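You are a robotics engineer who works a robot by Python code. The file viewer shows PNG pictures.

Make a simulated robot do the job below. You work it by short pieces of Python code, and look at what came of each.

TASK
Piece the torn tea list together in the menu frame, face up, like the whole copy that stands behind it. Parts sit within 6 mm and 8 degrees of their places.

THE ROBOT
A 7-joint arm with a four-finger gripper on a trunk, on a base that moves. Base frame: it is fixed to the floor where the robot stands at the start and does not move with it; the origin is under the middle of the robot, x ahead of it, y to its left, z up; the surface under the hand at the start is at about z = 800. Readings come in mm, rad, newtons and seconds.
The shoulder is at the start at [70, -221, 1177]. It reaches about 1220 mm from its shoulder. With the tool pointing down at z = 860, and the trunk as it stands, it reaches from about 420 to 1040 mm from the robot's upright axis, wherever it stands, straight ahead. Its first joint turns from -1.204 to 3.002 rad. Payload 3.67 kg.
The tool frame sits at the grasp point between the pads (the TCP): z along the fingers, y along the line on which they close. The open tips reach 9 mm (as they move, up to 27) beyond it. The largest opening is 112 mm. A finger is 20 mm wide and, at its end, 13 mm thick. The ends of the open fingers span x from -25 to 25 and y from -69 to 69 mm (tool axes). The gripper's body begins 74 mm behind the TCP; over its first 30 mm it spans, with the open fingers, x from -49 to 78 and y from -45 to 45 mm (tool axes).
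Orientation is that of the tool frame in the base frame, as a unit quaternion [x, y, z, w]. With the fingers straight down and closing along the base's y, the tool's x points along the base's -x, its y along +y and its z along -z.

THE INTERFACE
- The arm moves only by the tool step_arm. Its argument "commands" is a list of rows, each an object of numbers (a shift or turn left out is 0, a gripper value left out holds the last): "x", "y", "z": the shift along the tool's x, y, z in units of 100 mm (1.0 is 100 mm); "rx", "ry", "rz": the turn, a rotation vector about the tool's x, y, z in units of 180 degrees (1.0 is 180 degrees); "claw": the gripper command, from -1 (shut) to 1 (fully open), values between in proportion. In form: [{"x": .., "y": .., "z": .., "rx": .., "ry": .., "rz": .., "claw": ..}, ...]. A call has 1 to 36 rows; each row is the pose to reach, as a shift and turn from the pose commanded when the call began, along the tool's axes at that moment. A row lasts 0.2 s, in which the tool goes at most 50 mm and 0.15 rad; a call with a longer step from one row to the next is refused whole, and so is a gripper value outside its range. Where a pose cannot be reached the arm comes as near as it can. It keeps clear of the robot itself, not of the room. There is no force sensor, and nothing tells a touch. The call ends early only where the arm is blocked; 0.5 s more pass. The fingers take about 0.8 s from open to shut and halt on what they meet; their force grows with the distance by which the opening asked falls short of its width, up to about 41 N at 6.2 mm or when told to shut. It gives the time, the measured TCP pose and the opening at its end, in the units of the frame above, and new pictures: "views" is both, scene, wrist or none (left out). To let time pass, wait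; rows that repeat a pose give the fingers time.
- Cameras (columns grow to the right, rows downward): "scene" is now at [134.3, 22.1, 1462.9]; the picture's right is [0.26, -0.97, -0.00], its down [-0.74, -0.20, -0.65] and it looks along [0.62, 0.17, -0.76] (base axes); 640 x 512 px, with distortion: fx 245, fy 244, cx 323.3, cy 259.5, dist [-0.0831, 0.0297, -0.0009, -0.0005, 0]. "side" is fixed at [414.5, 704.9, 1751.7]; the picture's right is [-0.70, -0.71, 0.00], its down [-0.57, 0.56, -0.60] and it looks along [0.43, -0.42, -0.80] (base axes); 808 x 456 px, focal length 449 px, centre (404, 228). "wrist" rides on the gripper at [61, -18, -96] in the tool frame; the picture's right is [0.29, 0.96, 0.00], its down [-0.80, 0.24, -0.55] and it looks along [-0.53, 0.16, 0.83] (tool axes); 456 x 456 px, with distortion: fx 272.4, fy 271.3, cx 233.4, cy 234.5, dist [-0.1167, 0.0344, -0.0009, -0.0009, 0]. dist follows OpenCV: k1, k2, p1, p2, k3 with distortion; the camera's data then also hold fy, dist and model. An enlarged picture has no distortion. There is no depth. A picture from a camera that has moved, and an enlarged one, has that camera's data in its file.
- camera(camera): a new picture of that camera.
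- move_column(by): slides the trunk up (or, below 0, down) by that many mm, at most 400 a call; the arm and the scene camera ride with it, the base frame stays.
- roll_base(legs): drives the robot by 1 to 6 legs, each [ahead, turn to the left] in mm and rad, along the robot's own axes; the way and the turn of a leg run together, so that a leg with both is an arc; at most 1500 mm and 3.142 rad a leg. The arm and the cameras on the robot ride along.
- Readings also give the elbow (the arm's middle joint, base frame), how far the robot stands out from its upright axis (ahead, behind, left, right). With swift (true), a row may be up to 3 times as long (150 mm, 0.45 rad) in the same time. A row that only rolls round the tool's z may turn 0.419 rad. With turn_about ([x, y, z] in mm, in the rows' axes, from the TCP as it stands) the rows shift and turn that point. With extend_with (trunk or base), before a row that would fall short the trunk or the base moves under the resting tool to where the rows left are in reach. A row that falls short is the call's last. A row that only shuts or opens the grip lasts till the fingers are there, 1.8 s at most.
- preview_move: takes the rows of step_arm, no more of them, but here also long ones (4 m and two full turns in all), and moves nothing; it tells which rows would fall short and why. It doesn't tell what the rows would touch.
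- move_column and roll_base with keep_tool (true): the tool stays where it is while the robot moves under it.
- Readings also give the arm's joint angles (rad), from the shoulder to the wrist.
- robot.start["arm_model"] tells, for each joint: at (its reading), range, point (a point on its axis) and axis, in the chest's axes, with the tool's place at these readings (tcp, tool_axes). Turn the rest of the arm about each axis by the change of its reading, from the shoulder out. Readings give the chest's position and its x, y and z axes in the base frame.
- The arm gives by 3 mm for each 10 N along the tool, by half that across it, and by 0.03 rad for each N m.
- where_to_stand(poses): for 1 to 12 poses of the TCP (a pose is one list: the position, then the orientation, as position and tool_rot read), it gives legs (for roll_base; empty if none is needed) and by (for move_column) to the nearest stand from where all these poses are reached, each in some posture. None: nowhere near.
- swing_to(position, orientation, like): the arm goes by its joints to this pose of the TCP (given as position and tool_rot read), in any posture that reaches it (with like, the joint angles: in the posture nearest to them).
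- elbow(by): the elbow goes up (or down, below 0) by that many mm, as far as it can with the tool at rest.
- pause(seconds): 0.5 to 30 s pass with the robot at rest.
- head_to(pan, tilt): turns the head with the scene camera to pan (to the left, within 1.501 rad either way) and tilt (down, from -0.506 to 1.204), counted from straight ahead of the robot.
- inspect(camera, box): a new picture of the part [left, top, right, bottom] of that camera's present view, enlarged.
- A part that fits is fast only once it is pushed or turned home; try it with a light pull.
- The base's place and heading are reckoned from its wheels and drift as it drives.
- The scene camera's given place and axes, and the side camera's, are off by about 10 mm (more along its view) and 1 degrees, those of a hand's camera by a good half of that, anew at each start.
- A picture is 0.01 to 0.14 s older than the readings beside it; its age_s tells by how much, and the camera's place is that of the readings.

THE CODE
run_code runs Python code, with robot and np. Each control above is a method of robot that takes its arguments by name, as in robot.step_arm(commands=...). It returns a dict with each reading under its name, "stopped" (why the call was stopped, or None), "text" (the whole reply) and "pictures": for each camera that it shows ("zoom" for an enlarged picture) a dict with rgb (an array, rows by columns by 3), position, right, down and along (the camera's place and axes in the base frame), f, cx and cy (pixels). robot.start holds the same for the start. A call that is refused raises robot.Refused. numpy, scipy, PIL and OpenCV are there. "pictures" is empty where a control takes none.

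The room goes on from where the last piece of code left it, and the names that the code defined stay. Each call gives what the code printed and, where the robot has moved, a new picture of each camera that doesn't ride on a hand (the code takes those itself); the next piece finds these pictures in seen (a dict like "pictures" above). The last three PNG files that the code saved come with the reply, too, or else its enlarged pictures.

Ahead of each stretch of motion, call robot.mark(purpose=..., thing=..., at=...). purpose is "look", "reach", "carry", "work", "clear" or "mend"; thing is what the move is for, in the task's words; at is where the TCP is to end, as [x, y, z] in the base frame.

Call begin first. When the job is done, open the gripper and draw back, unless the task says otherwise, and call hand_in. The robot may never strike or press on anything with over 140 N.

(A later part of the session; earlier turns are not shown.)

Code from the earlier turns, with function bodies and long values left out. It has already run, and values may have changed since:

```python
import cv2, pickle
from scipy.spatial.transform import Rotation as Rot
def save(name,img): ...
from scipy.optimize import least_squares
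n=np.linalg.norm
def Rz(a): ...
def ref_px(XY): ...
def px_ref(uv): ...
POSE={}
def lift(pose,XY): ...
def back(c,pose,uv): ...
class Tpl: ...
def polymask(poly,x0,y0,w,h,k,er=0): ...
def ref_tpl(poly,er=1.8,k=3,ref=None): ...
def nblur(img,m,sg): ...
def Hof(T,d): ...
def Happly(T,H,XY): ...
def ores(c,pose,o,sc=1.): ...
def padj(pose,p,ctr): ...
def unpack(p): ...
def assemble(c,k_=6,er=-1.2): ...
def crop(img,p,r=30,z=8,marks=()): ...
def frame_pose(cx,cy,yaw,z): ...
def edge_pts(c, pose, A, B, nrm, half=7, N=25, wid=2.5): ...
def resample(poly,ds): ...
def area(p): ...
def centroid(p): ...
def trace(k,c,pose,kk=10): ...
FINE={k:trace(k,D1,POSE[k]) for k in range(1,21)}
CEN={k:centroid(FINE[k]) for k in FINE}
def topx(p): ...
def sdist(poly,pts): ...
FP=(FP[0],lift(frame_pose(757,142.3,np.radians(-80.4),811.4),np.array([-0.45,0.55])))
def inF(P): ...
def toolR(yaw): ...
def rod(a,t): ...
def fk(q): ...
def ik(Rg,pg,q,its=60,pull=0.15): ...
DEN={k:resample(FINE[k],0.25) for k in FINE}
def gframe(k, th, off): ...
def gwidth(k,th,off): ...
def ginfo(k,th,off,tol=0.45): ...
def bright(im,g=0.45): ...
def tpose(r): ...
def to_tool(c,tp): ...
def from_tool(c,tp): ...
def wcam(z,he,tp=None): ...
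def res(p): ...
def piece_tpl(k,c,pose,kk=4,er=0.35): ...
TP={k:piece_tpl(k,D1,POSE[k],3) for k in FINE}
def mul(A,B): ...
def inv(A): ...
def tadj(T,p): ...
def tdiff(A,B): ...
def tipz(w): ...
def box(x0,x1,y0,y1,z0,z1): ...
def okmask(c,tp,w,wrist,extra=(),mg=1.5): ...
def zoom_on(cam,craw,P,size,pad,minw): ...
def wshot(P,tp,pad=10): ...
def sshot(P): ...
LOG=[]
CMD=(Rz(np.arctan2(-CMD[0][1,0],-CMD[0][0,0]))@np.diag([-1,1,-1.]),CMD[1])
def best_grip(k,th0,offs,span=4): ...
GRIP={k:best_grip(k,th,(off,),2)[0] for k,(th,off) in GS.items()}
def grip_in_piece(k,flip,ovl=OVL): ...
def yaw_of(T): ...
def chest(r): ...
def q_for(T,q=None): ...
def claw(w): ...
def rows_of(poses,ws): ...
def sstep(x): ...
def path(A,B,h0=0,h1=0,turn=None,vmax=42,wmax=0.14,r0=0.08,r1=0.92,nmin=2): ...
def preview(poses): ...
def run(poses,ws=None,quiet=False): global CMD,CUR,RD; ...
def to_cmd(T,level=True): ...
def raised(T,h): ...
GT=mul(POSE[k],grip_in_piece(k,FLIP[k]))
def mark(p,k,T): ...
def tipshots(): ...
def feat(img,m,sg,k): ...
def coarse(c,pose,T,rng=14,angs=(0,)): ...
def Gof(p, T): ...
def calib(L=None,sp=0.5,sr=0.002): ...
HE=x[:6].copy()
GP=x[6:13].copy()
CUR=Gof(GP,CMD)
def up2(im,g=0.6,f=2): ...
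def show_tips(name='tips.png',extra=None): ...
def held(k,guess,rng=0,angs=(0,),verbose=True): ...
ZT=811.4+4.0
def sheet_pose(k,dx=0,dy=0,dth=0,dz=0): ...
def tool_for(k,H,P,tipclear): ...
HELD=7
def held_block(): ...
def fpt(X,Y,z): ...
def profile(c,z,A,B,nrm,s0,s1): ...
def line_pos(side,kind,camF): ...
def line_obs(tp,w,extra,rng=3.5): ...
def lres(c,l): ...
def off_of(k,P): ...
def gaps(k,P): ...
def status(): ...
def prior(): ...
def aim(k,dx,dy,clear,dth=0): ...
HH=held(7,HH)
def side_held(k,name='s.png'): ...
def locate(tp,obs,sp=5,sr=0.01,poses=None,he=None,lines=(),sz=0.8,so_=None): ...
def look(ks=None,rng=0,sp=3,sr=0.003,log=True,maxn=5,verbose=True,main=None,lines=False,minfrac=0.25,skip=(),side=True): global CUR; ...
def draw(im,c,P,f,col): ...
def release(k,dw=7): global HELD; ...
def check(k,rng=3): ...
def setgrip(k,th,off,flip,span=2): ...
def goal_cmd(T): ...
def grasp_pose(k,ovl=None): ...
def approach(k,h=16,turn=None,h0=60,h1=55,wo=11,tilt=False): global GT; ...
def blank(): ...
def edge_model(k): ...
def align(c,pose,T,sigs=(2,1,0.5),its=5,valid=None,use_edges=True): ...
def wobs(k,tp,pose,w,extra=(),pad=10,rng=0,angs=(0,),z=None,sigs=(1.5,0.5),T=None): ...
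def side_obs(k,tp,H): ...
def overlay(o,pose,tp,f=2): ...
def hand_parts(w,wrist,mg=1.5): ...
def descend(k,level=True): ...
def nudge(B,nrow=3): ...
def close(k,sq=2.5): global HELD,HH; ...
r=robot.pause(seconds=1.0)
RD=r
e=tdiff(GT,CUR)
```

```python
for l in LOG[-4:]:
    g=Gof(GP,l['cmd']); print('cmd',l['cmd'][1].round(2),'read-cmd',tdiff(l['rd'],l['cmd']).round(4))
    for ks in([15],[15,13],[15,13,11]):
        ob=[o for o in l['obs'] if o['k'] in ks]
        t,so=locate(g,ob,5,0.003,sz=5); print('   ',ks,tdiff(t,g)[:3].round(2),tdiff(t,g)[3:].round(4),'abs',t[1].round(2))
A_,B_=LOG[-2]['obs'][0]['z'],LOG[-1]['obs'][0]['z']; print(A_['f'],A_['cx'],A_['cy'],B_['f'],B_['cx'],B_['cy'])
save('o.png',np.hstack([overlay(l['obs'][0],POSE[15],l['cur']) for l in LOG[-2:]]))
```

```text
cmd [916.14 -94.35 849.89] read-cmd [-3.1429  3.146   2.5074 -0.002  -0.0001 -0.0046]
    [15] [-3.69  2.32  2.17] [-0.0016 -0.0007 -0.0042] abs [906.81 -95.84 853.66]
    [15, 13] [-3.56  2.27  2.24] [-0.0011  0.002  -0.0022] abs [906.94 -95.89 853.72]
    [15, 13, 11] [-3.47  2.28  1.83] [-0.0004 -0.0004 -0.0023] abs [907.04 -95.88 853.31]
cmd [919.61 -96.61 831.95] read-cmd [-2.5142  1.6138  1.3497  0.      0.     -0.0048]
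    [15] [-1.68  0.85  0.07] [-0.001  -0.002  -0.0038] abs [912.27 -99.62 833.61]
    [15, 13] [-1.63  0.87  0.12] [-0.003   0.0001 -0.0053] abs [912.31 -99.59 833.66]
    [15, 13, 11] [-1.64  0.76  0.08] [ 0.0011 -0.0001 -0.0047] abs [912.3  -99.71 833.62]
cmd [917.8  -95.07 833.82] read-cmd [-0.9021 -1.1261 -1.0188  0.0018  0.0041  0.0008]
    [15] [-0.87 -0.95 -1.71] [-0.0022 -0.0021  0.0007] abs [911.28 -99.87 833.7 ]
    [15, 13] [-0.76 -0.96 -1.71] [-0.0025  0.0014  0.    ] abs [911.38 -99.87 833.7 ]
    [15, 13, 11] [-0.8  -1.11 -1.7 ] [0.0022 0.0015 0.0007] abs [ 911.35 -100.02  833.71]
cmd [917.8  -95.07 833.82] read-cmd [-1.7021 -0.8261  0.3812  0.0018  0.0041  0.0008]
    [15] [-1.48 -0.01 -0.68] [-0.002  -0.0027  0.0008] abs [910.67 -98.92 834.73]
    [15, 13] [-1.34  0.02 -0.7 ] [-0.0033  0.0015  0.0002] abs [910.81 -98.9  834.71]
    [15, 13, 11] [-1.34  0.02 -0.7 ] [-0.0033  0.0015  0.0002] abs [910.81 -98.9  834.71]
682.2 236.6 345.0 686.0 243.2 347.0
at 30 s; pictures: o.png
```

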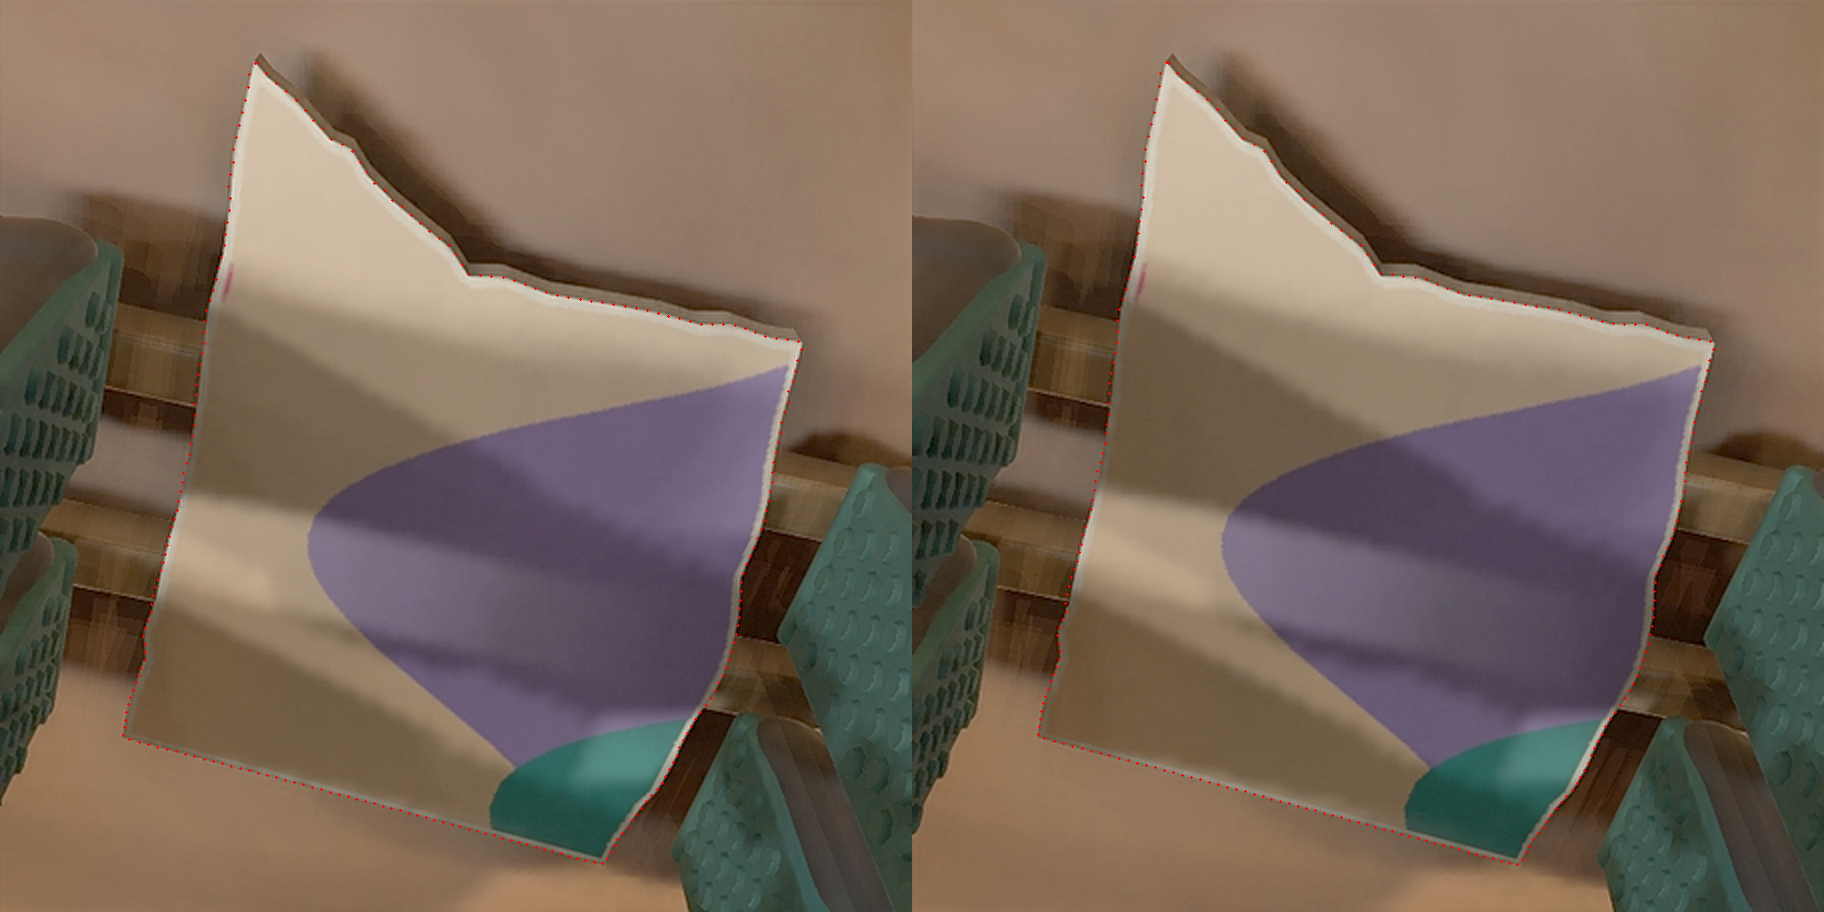

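```python
close(15)
```

```text
rows 1 t 30.4 stopped None w 56.7 read-cmd [-1.8 -0.3 -0.2] [0.0018 0.0041 0.0008] q [2.19, 0.874, -0.532, 1.677, 0.099, -0.278, -0.635] chest z 1348.4
held 15 fit 0.95 frac 0.96 res 3.1 centre [ 4.48 -1.02 23.18] normal [-0.0289  0.0027] edges y -28.75 28.77 w/2 28.35 overlap 2.71 2.03 turn -0.39
at 30 s; pictures: scene, side, tips.png
```

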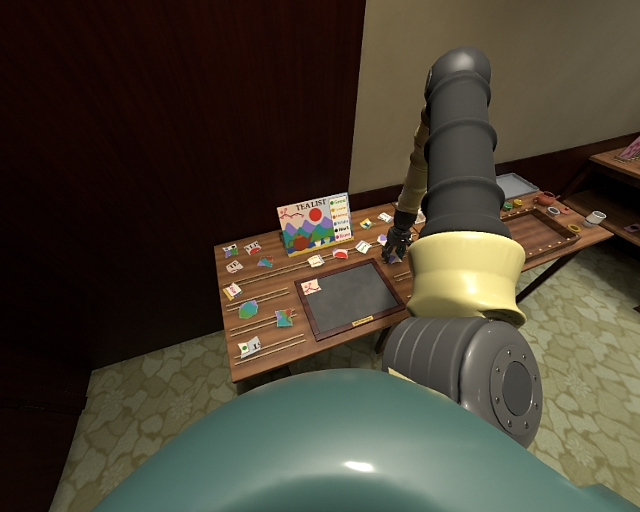

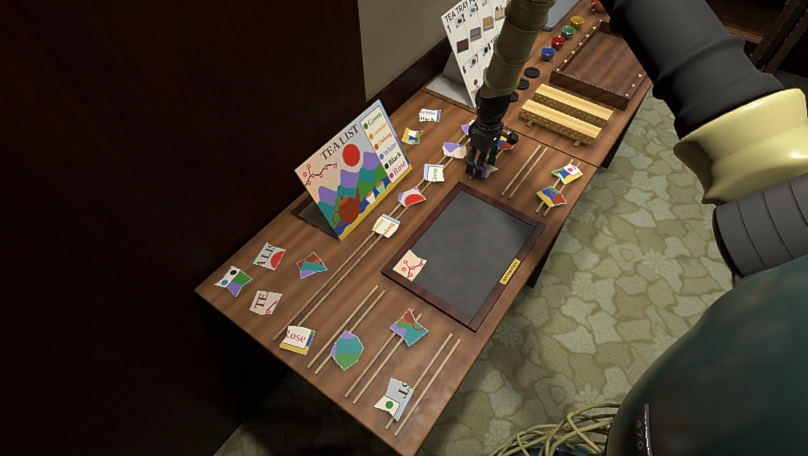

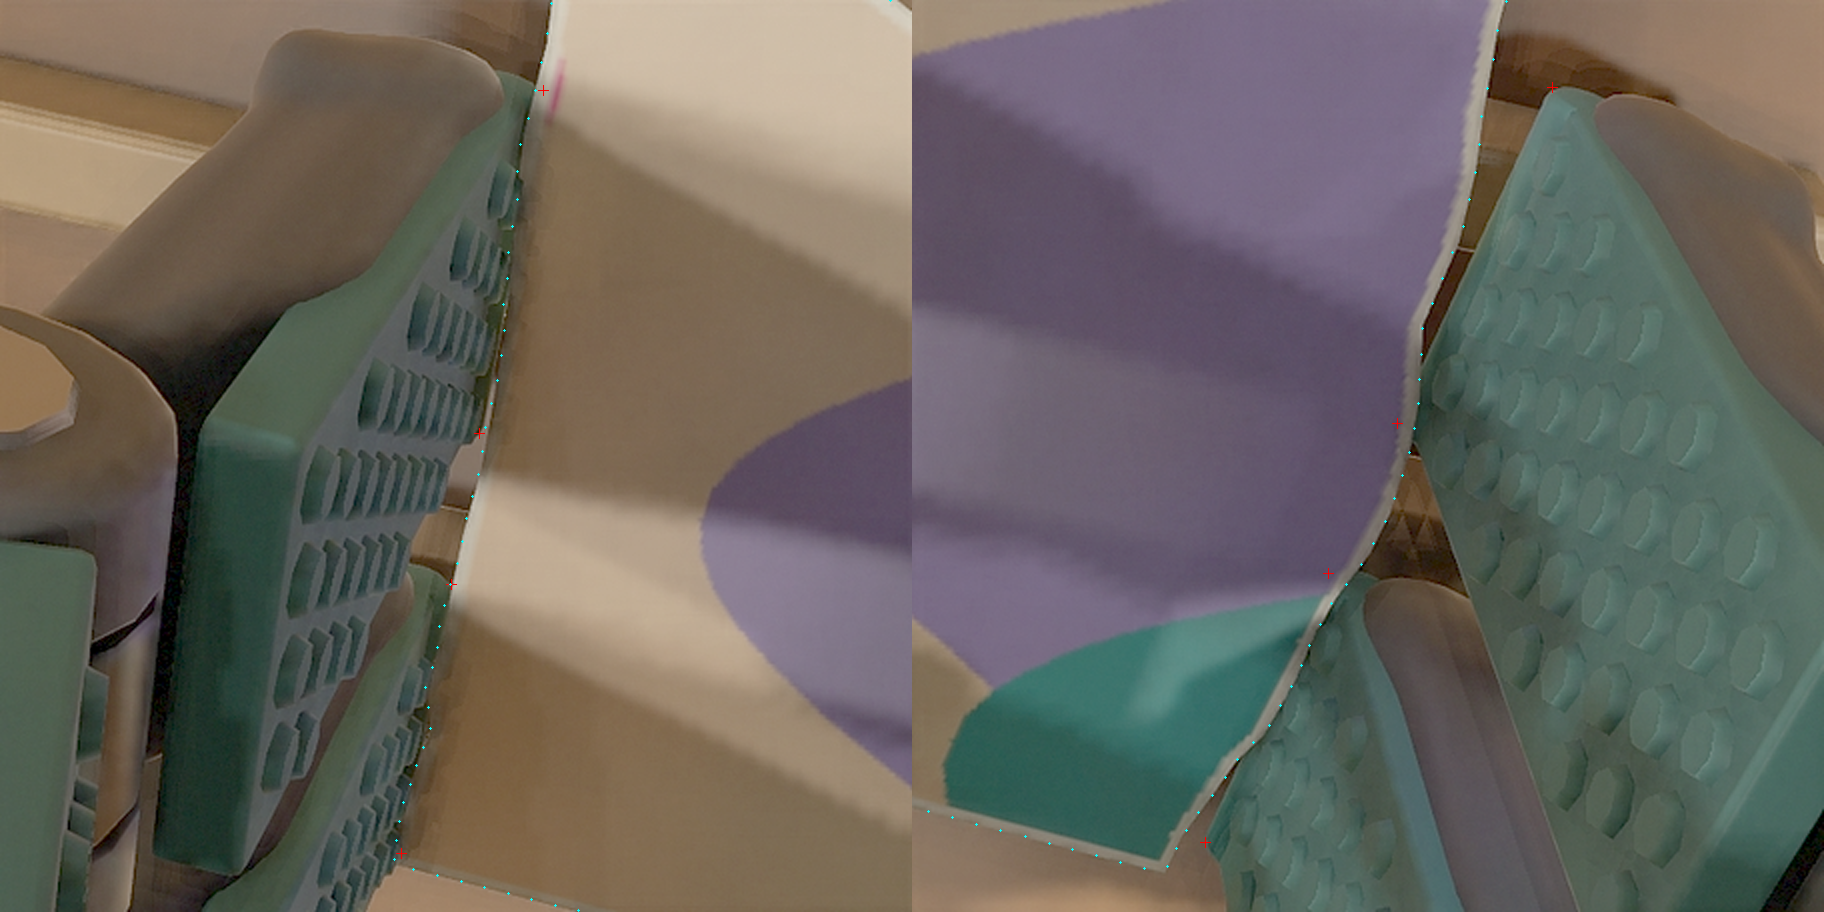

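```python
def sharp_tpl(k,o,tp,pose):
    c=wcam(o['z'],HE,tp); c['rgb']=cv2.GaussianBlur(c['rgb'].astype(np.float32),(0,0),0.9); T=piece_tpl(k,c,pose,3,0.3); T.edges=TP[k].edges; T.id=k; return T
def held(k,guess,rng=0,angs=(0,),verbose=True,st=0.01,ref=None):
    I=(np.eye(3),np.zeros(3)); H=guess; z=None; ref=guess if ref is None else ref
    for it in range(2):
        o=wobs(k,I,H,RD['width'],rng=rng if it==0 else 0,angs=angs,z=z); z=o['z']; c=wcam(z,HE); H0=H
        so=least_squares(lambda p:np.r_[ores(c,padj(H0,p,CEN[k]),o),(padj(H0,p,CEN[k])[0][:2,2]-ref[0][:2,2])/st],np.zeros(6),x_scale=[1,1,1,.02,.02,.02]); H=padj(H0,so.x,CEN[k])
    w=RD['width']; zt=tipz(w); p=lift(H,DEN[k]); m=(np.abs(p[:,0])<=25)&(np.abs(p[:,0])>=5); p=p[m]
    lo,hi=p[p[:,1].argmin()],p[p[:,1].argmax()]
    if verbose: print(f'held {k} fit {o["fit"]:.2f} res {n(so.fun):.1f} edges {o["ne"]}/{o["erms"]:.2f} centre',lift(H,CEN[k]).round(2),'normal',H[0][:2,2].round(4),'y',lo[1].round(2),hi[1].round(2),'w/2',w/2,'overlap',(zt-lo[2]).round(2),(zt-hi[2]).round(2),'turn',np.degrees(tdiff(H,guess)[5]).round(2))
    return H
TPS=dict(TP)
l=LOG[-1]; H0=mul(inv(l['cur']),POSE[15]); print(lift(H0,CEN[15]),H0[0][:,2])
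TP[15]=sharp_tpl(15,l['obs'][0],l['cur'],POSE[15])
HH=held(15,HH,ref=H0); blank()
```

```text
[ 3.11593565 -0.30908    23.60461715] [ 0.00428023 -0.00188104 -0.99998907]
held 15 fit 0.97 res 3.6 edges 94/0.09 centre [ 4.4  -0.89 23.37] normal [-0.0145  0.01  ] y -28.65 28.9 w/2 28.35 overlap 2.45 1.62 turn -0.1
at 30 s; pictures: x.png
```

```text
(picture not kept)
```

```python
def tail(Pth,fr=(0.25,0.06)):
    """finish the last step in shrinking steps, so that the arm arrives settled"""
    A=Pth[-2] if len(Pth)>1 else CMD; B=Pth[-1]; rv=Rot.from_matrix(A[0]@B[0].T).as_rotvec()
    return Pth[:-1]+[(Rot.from_rotvec(rv*f).as_matrix()@B[0],B[1]+(A[1]-B[1])*f) for f in fr]+[B]
def carry(k,dx,dy,clear=6,turn=None,h0=60,h1=45):
    TT=tool_for(k,HH,sheet_pose(k,dx,dy),clear); Pth=tail(path(CMD,goal_cmd(TT),h0,h1,turn=turn,vmax=40)); t=preview(Pth)
    if 'every row' not in t: print(t); raise RuntimeError('reach')
    mark('carry',k,goal_cmd(raised(TT,-clear))); run(Pth); see(k)
def see(k):
    global HH
    HH=held(k,HH,rng=3); look(rng=4,lines=True); status()
carry(15,0.6,-1.0)
save('w.png',up2(robot.camera(camera='wrist')['pictures']['wrist']['rgb'],.7))
```

```text
rows 18 t 34.2 stopped None w 56.7 read-cmd [-0.6  1.9  0.1] [ 0.0059 -0.0022 -0.0012] q [2.051, 0.253, -0.195, 2.168, -0.428, 0.152, -1.11] chest z 1348.4
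held 15 fit 0.95 res 1.6 edges 113/0.07 centre [ 4.79 -0.98 23.16] normal [-0.0137  0.0057] y -28.76 28.85 w/2 28.35 overlap 1.93 1.95 turn 0.29
  side 0.91 0.47 res 4.9 moved [-0.02 -0.02  0.03]
look [(7, 0.98, 0.49, 2.6), (8, 0.99, 0.97, 1.8)] [('Lout', 10, -0.24), ('Tout', 11, -0.03), ('Tin', 2, -0.09), ('Bin', 9, 0.07), ('Bout', 5, -0.04)]
  corr [0.46 0.74 0.6 ] sd [0.06 0.05 0.06] off cmd [-0.91  0.66  0.6 ] [ 0.0049 -0.0047 -0.0001]
  piece off [ 0.11 -1.58  8.71 -0.31] gaps {'L': 1.04, 7: 2.66} tips above faces 6.39 6.81 bottom 4.1 5.41
at 34 s; pictures: scene, side, w.png
```

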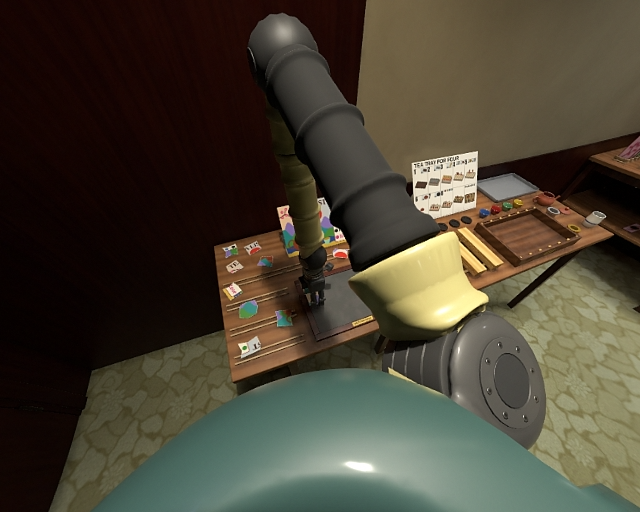

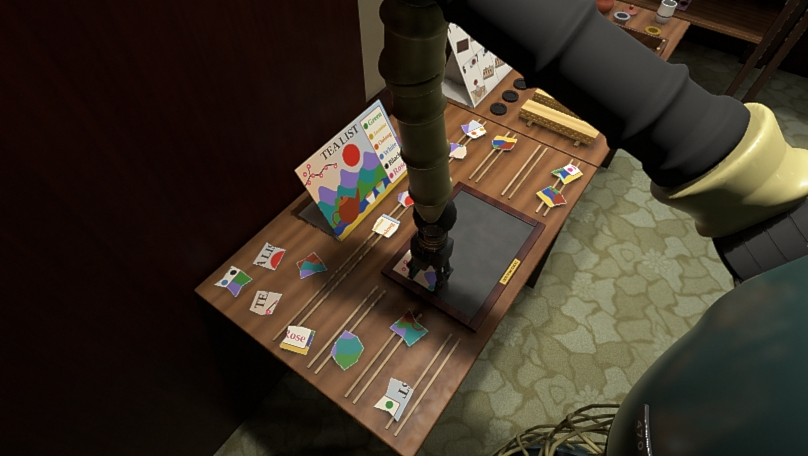

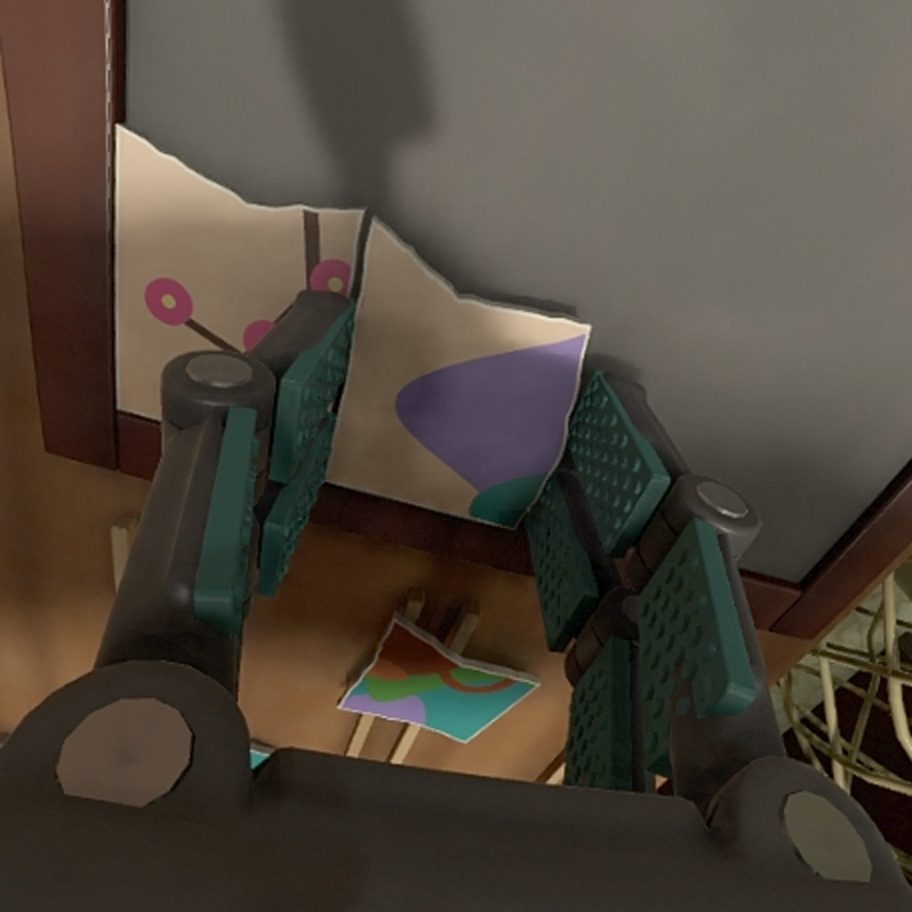

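```python
def aim(k,dx,dy,clear,dth=0,zmodel=True):
    P=mul(CUR,HH); Pt=sheet_pose(k,dx,dy,np.radians(dth)); dyaw=tdiff(Pt,P)[5]; w=RD['width']
    R=Rz(dyaw)@CUR[0]; p=lift(Pt,CEN[k])-R@lift(HH,CEN[k]); p[2]=ZT+clear+tipz(w); B=to_cmd((R,p))
    if zmodel: B[1][2]=goal_cmd((R,p))[1][2]
    return B
B=aim(15,0.5,-0.4,0.0)
run(tail(path(CMD,B,vmax=12))); see(15); blank()
```

```text
rows 4 t 35.0 stopped None w 56.7 read-cmd [-0.2  1.2  1.8] [ 0.005  -0.0066 -0.0081] q [2.039, 0.251, -0.195, 2.162, -0.428, 0.159, -1.11] chest z 1349.9
held 15 fit 0.95 res 1.7 edges 114/0.07 centre [ 4.76 -0.97 23.2 ] normal [-0.0138  0.0027] y -28.74 28.86 w/2 28.35 overlap 1.8 1.99 turn -0.04
  side 0.91 0.47 res 5.7 moved [-0.03 -0.02  0.03]
look [(7, 0.98, 0.46, 3.2), (8, 0.99, 0.96, 2.3)] [('Lout', 9, -0.23), ('Tout', 6, 0.01), ('Tin', 2, -0.03), ('Bin', 8, 0.07), ('Bout', 4, -0.06)]
  corr [-0.65 -0.37  1.84] sd [0.06 0.05 0.06] off cmd [-1.53  0.32  1.84] [ 0.0043 -0.0075 -0.0053]
  piece off [ 0.75 -1.04  3.91 -0.27] gaps {'L': 1.7, 7: 2.14} tips above faces 1.58 2.09 bottom -0.74 0.65
at 35 s; pictures: scene, side, x.png
```

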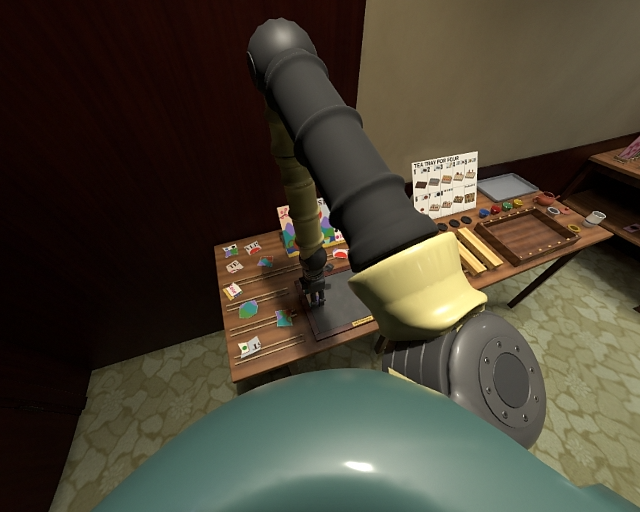

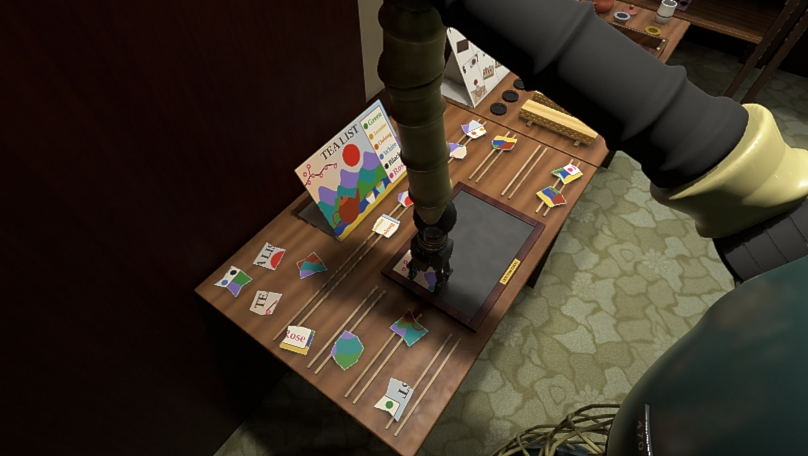

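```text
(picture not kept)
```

```python
B=aim(15,-0.6,0.6,-0.4)
run(path(CMD,B,nmin=3)+[B,B]); see(15); blank()
```

```text
rows 5 t 36.1 stopped None w 56.7 read-cmd [-3.1 -0.4  3.6] [-0.0016  0.0013 -0.0027] q [2.039, 0.25, -0.194, 2.157, -0.429, 0.145, -1.11] chest z 1349.8
held 15 fit 0.95 res 1.0 edges 114/0.07 centre [ 4.74 -0.98 23.21] normal [-0.0147  0.0039] y -28.73 28.86 w/2 28.35 overlap 1.79 1.95 turn -0.04
  side 0.91 0.47 res 9.1 moved [ 0.05 -0.12  0.13]
look [(7, 0.98, 0.46, 5.7), (8, 0.99, 0.96, 10.3)] [('Lout', 9, -0.68), ('Tout', 5, 0.08), ('Tin', 2, -0.5), ('Bout', 3, 0.54)]
  corr [-1.14 -1.51  1.85] sd [0.07 0.06 0.08] off cmd [-2.65 -1.2   1.85] [ 0.0064 -0.0098 -0.0054]
  piece off [ 0.65 -0.7   3.5   0.03] gaps {'L': 1.74, 7: 1.86} tips above faces 1.08 1.82 bottom -1.23 0.32
at 36 s; pictures: scene, side, x.png
```

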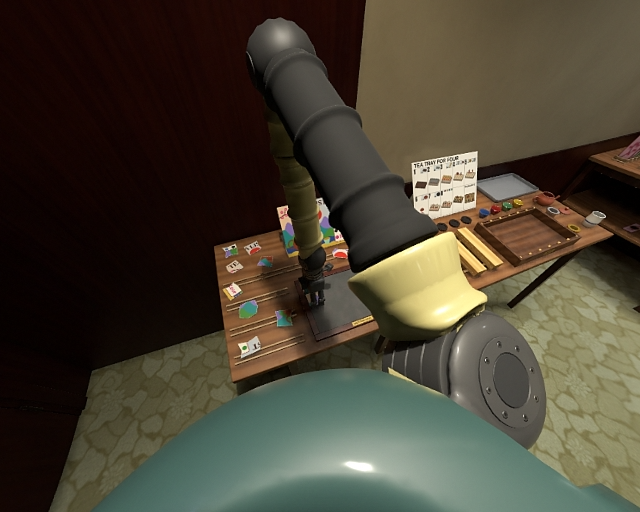

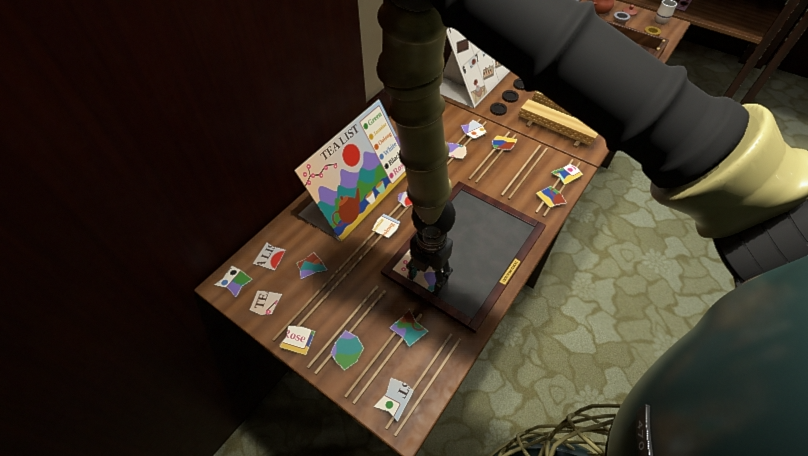

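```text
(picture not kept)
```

```python
LOG.pop(); look(rng=4,lines=True,skip=(7,)); status()
def refit(k,verbose=True,rng=0):
    """flat pose of a placed piece from the hand camera"""
    o=wobs(k,CUR,POSE[k],RD['width'],held_block() if HELD else (),rng=rng)
    if o is None or o['fit']<.8: return
    c=wcam(o['z'],HE,CUR); f=lambda p:sheet_pose(k,p[0],p[1],np.radians(p[2])); o0=off_of(k,POSE[k])[[0,1,3]]
    so=least_squares(lambda p:np.r_[ores(c,f(p),o),(p-o0)/2],o0); POSE[k]=f(so.x)
    if verbose: print('  refit',k,o0.round(2),'->',so.x.round(2),'res',n(so.fun).round(1),'frac',round(o['frac'],2))
refit(7); status()
save('w.png',up2(robot.camera(camera='wrist')['pictures']['wrist']['rgb'],.7))
z=side_held(15)
```

```text
side 0.91 0.46 res 6.3 moved [-0.11 -0.17  0.11]
look [(8, 0.99, 0.96, 2.3)] [('Lout', 9, -0.24), ('Tout', 6, 0.03), ('Tin', 2, -0.01), ('Bin', 8, 0.12), ('Bout', 4, -0.11)]
  corr [0.46 0.36 2.44] sd [0.09 0.08 0.07] off cmd [-2.19 -0.84  2.44] [-0.0017 -0.0025 -0.003 ]
  piece off [ 0.53 -0.37  4.11  0.17] gaps {'L': 1.62, 7: 1.56} tips above faces 1.93 2.14 bottom -0.58 0.94
  refit 7 [-0.98  0.56  0.03] -> [-1.37  1.03  0.04] res 3.0 frac 0.46
  piece off [ 0.53 -0.37  4.11  0.17] gaps {'L': 1.62, 7: 2.03} tips above faces 1.93 2.14 bottom -0.58 0.94
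at 36 s; pictures: w.png, s.png
```

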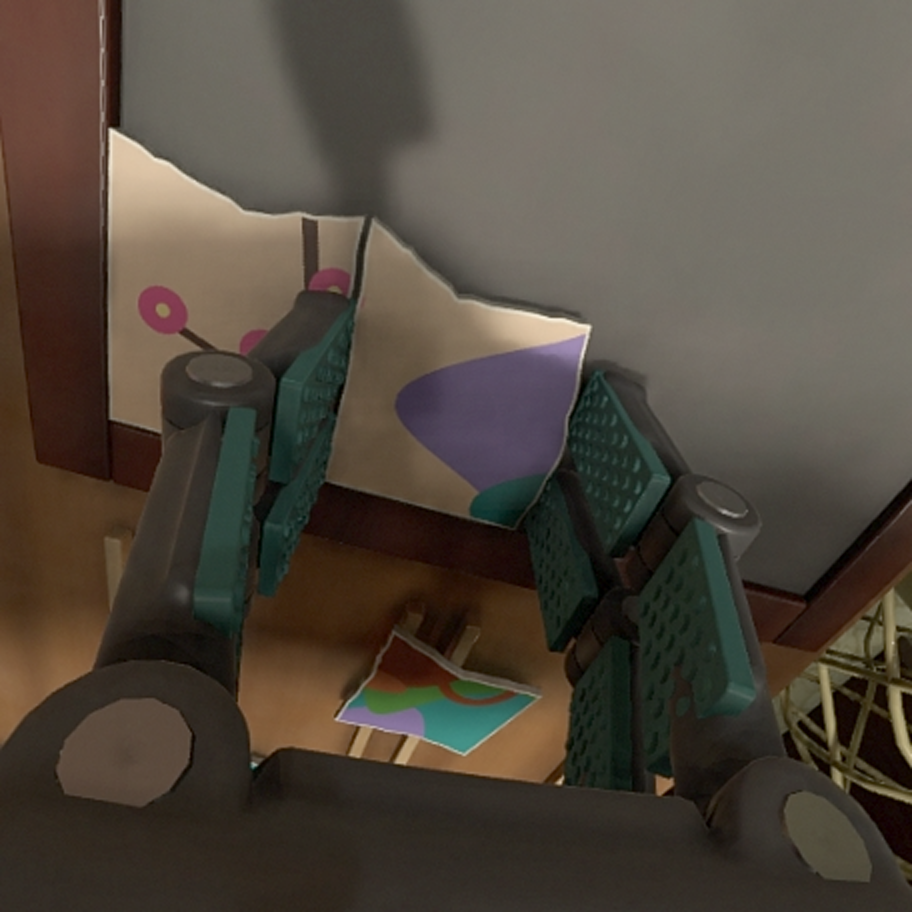

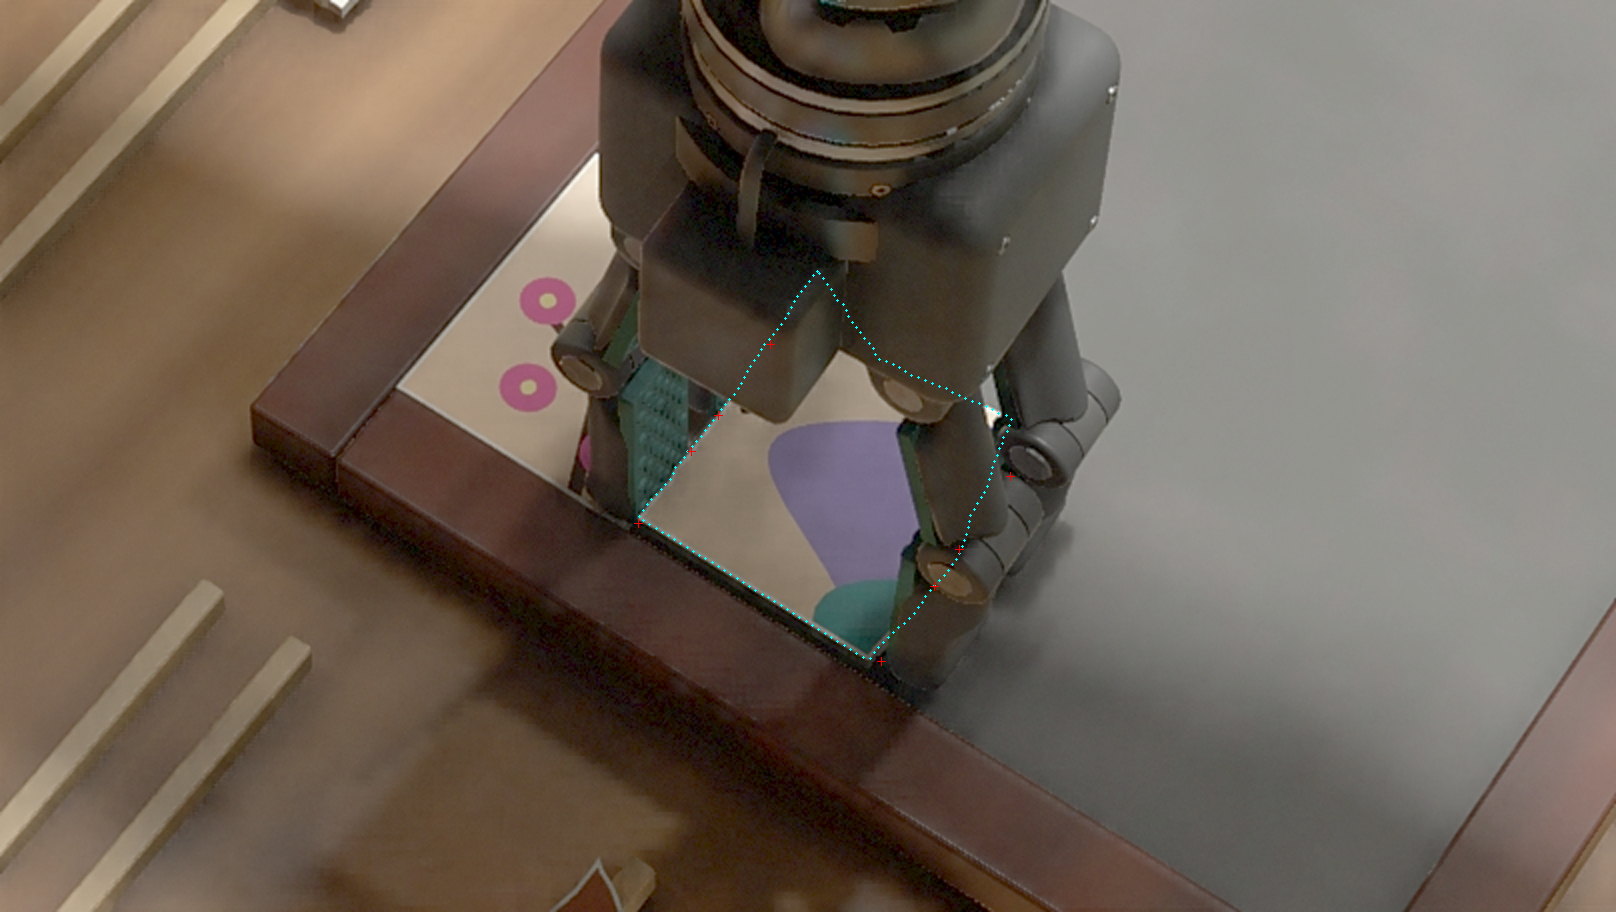

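```python
B=(CMD[0],CMD[1]+FP[0]@np.array([-0.6,0.9,1.9]))
run(path(CMD,B,nmin=3)+[B]); HH=held(15,HH); look(rng=4,lines=True,skip=(7,)); refit(7); status(); blank()
```

```text
rows 4 t 37.0 stopped None w 56.7 read-cmd [-1.5 -0.8  1.7] [-0.0031  0.0025 -0.0027] q [2.04, 0.25, -0.192, 2.155, -0.429, 0.14, -1.11] chest z 1349.8
held 15 fit 0.95 res 0.9 edges 114/0.07 centre [ 4.73 -0.98 23.22] normal [-0.0144  0.0037] y -28.73 28.86 w/2 28.35 overlap 1.79 1.95 turn 0.0
  side 0.92 0.46 res 5.5 moved [-0.09 -0.12  0.08]
look [(8, 0.99, 0.96, 2.3)] [('Lout', 10, -0.22), ('Tout', 3, 0.03), ('Tin', 3, -0.01), ('Bin', 7, 0.06), ('Bout', 3, -0.07)]
  corr [0.02 0.13 0.66] sd [0.09 0.08 0.07] off cmd [-2.18 -0.71  0.66] [-0.0022 -0.0009 -0.0027]
  refit 7 [-1.37  1.03  0.04] -> [-1.36  0.99  0.05] res 2.6 frac 0.45
  piece off [-0.19  0.53  4.22  0.19] gaps {'L': 0.89, 7: 1.05} tips above faces 2.06 2.25 bottom -0.42 0.99
at 37 s; pictures: scene, side, x.png
```

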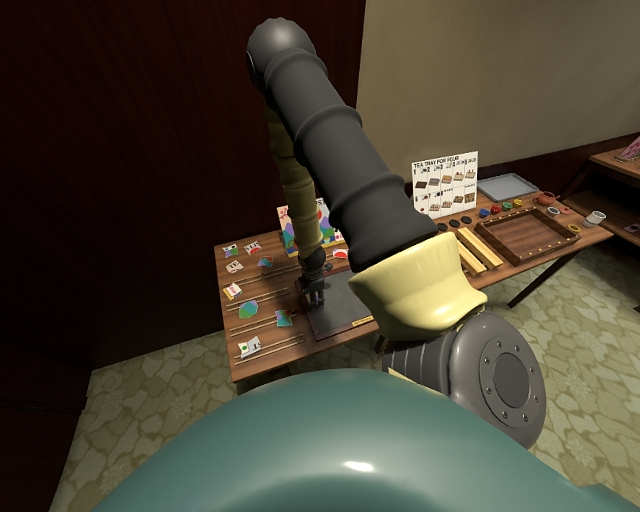

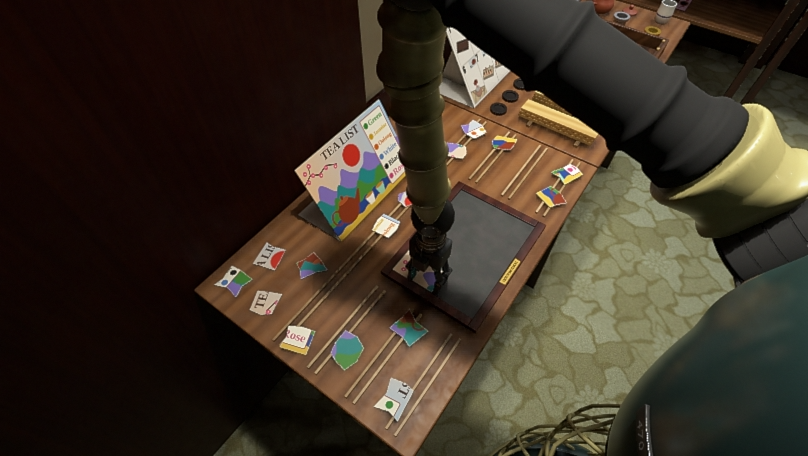

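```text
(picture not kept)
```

```python
B=(CMD[0],CMD[1]+FP[0]@np.array([-0.5,0.6,0]))
run(path(CMD,B,nmin=3)); look(lines=True,skip=(7,)); status()
g=gaps(15,mul(CUR,HH))
if min(g.values())>0.05: release(15); check(15)
else: blank()
```

```text
rows 3 t 38.0 stopped None w 56.7 read-cmd [-0.5 -0.6  1.1] [-0.0034  0.0053 -0.0027] q [2.042, 0.251, -0.19, 2.152, -0.431, 0.133, -1.108] chest z 1349.7
  side 0.91 0.45 res 5.4 moved [-0.06 -0.12  0.08]
look [(8, 0.99, 0.96, 2.1)] [('Lout', 12, -0.23), ('Tout', 10, 0.05), ('Tin', 3, 0.0), ('Bin', 7, 0.05), ('Bout', 4, -0.06)]
  corr [ 0.42 -0.36  0.83] sd [0.09 0.08 0.07] off cmd [-1.76 -1.07  0.83] [-0.0036  0.0018 -0.0032]
  piece off [-0.24  1.42  4.39  0.16] gaps {'L': 0.86, 7: 0.19} tips above faces 2.13 2.52 bottom -0.19 1.12
rows 1 t 38.6 stopped None w 63.2 read-cmd [-0.1 -1.4  0.2] [ 0.0041  0.0019 -0.0055] q [2.04, 0.257, -0.188, 2.152, -0.431, 0.14, -1.11] chest z 1349.8
placed 15 fit 0.95 side 0.93 off [-0.49  1.35 -0.33  0.49] face z -0.73 0.02 gaps {'L': 0.46, 7: -0.02}
at 39 s; pictures: scene, side, w.png
```

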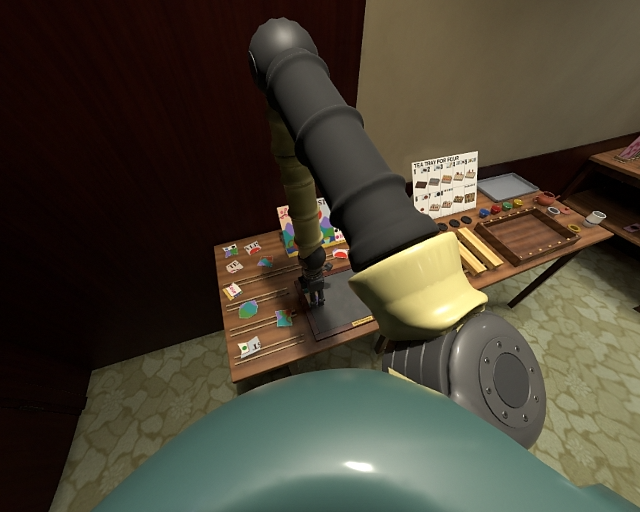

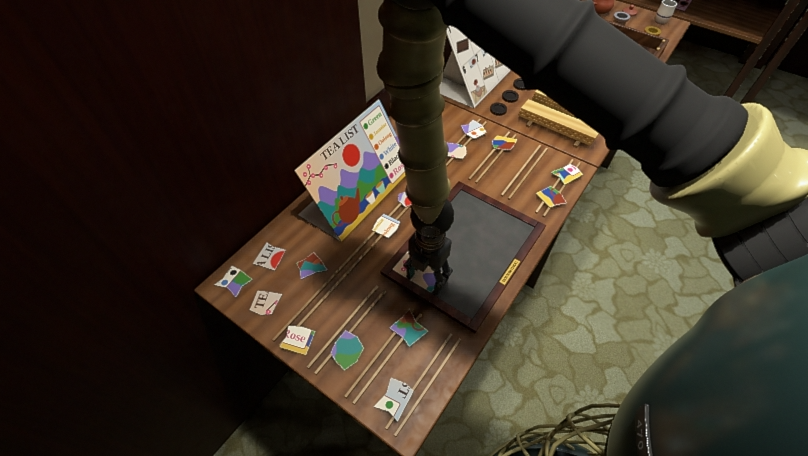

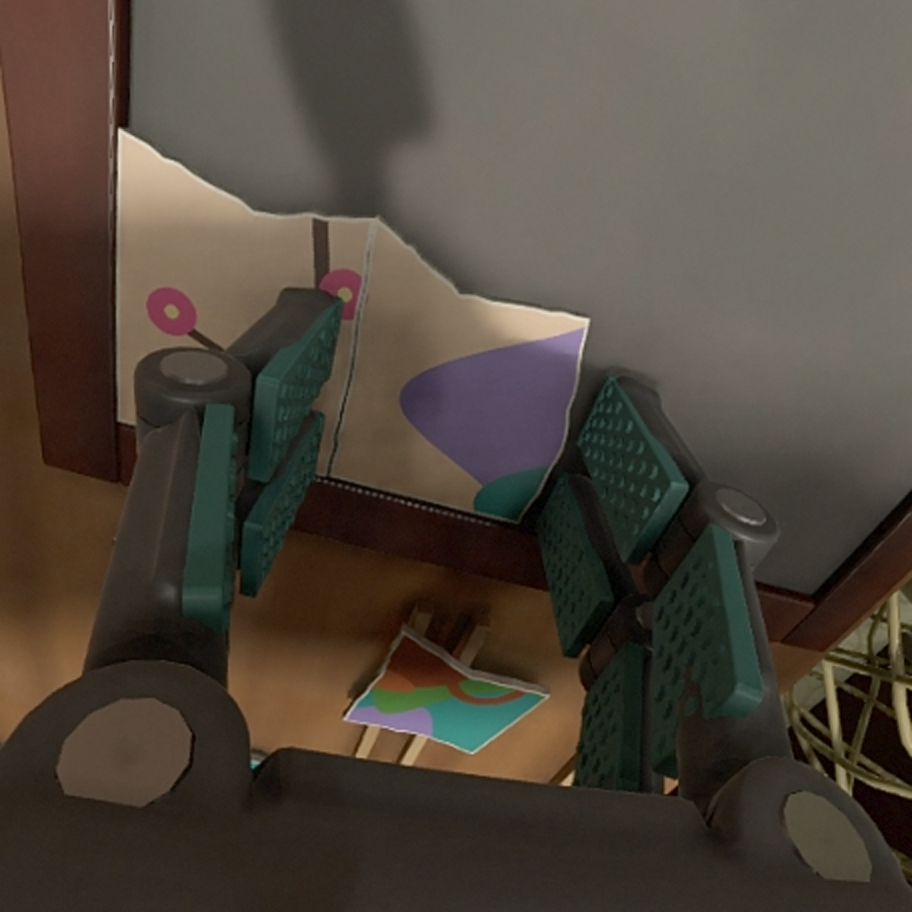

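```python
OVL=0.3
def glide(A,B,fr=(0.55,0.82,0.95,1.0)):
    rv=Rot.from_matrix(B[0]@A[0].T).as_rotvec(); return [(Rot.from_rotvec(rv*f).as_matrix()@A[0],A[1]+(B[1]-A[1])*f) for f in fr]
OFFC=np.array([-1.3,0.3,0.])   # usual rest offset from the calibrated command
def gcmd(T): return goal_cmd((T[0],T[1]-OFFC))
def report_grip(k):
    e=tdiff(GT,CUR); et=e[:3]@CUR[0]; print('  to grip, tool axes',et.round(2),'rot',e[3:].round(4)); return et
def reach(k,turn=None,h0=55,h1=50,wo=12,tilt=False,h=9):
    global GT
    GT=grasp_pose(k); B=gcmd(GT)
    if tilt: B=(Rz(-GP[5])@GT[0],B[1])
    A=(B[0],B[1]-B[0][:,2]*h); Pth=path(CMD,A,h0,h1,turn=turn,wmax=0.14)+glide(A,B,(0.45,0.75,0.92,0.99,1)); t=preview(Pth)
    if 'every row' not in t: print(t); raise RuntimeError('reach')
    w=GRIP[k]['w']+wo
    if abs(w-RD['width'])<3.5: w=None if RD['width']>GRIP[k]['w']+9.5 else RD['width']+3.8
    mark('reach',k,B); run(Pth,[None]*3+[w]*(len(Pth)-3))
    look(main=k,rng=5,maxn=3,minfrac=0.45); return report_grip(k)
def side_fit(ks,verbose=True):
    """flat poses of placed pieces from the side camera"""
    for k in ks:
        z=sshot(lift(POSE[k],FINE[k])); z['ok']=okmask(z,CUR,RD['width'],False,mg=4); o=align(z,POSE[k],TPS[k],sigs=(1.5,.5),use_edges=False)
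        if o is None or o['fit']<.9 or o['frac']<.6: print('  side: no view of',k); continue
        f=lambda p:sheet_pose(k,p[0],p[1],np.radians(p[2])); o0=off_of(k,POSE[k])[[0,1,3]]
        so=least_squares(lambda p:np.r_[ores(z,f(p),o),(p-o0)/3],o0); POSE[k]=f(so.x)
        if verbose: print('  side',k,o0.round(2),'->',so.x.round(2),'res',n(so.fun).round(1),'fit',round(o['fit'],2))
setgrip(8,84.5,10,1)
et=reach(8,h0=45,h1=40); side_fit([7,15]); blank()
```

```text
8 th 84.5 off 10 w 63.6 stab 11 cover 15 [13. 16.] [-25.  25.] yaw 169 -> 94 rim clearance 15.2 36.7
rows 17 t 42.2 stopped None w 75.0 read-cmd [0.7 0.8 0.3] [ 0.0002  0.002  -0.0008] q [2.002, -0.094, -0.12, 2.149, -0.812, 0.206, -1.569] chest z 1349.6
look [(8, 0.91, 1.0, 0.9)] []
  corr [-0.83  1.08  0.26] sd [0.12 0.09 0.19] off cmd [-0.97  0.55  0.26] [ 0.002   0.0009 -0.001 ]
  to grip, tool axes [-0.28  0.31  0.26] rot [-0.0009 -0.0033  0.001 ]
  side: no view of 7
  side: no view of 15
at 42 s; pictures: scene, side, x.png
```

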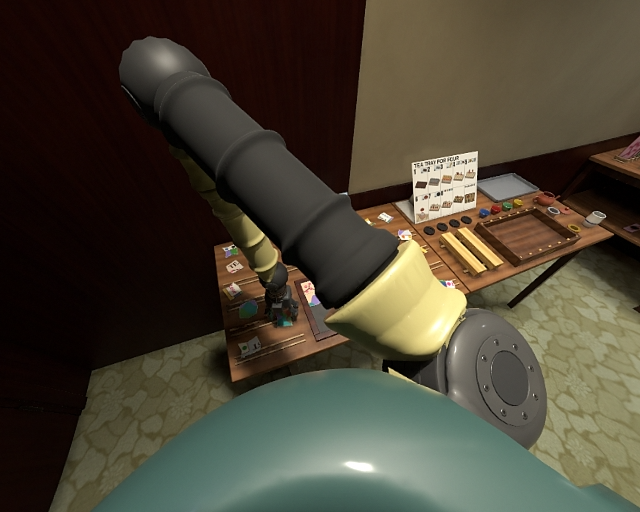

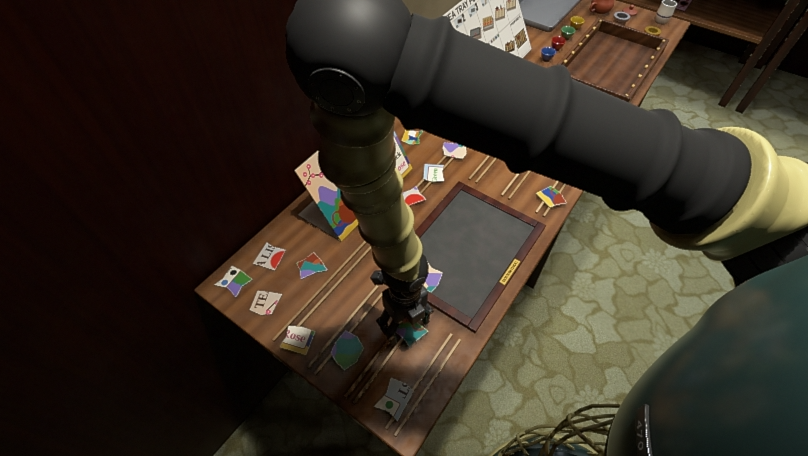

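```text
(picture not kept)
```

```python
def close(k,sq=2.5):
    global HH,HELD
    l=LOG[-1]; o=[o for o in l['obs'] if o['k']==k][0]; TP[k]=sharp_tpl(k,o,CUR,POSE[k])
    H0=mul(inv(CUR),POSE[k]); print('  before',lift(H0,CEN[k]).round(2),H0[0][:2,2].round(4))
    run([CMD],GRIP[k]['w']-sq); HH=held(k,H0,rng=4,angs=(-3,0,3)); HELD=k
    show_tips(extra=lift(HH,resample(FINE[k],1.5)))
close(8)
```

```text
before [-10.19   4.07  24.28] [-0.0034 -0.0002]
rows 1 t 43.1 stopped None w 63.6 read-cmd [-1.2  0.2  1.5] [ 0.0022  0.0018 -0.0008] q [2.004, -0.093, -0.119, 2.15, -0.813, 0.208, -1.569] chest z 1349.6
held 8 fit 0.96 res 3.2 edges 113/0.15 centre [-10.78   3.83  24.13] normal [ 0.0018 -0.0118] y -31.9 31.77 w/2 31.8 overlap -0.31 0.51 turn -0.38
at 43 s; pictures: scene, side, tips.png
```

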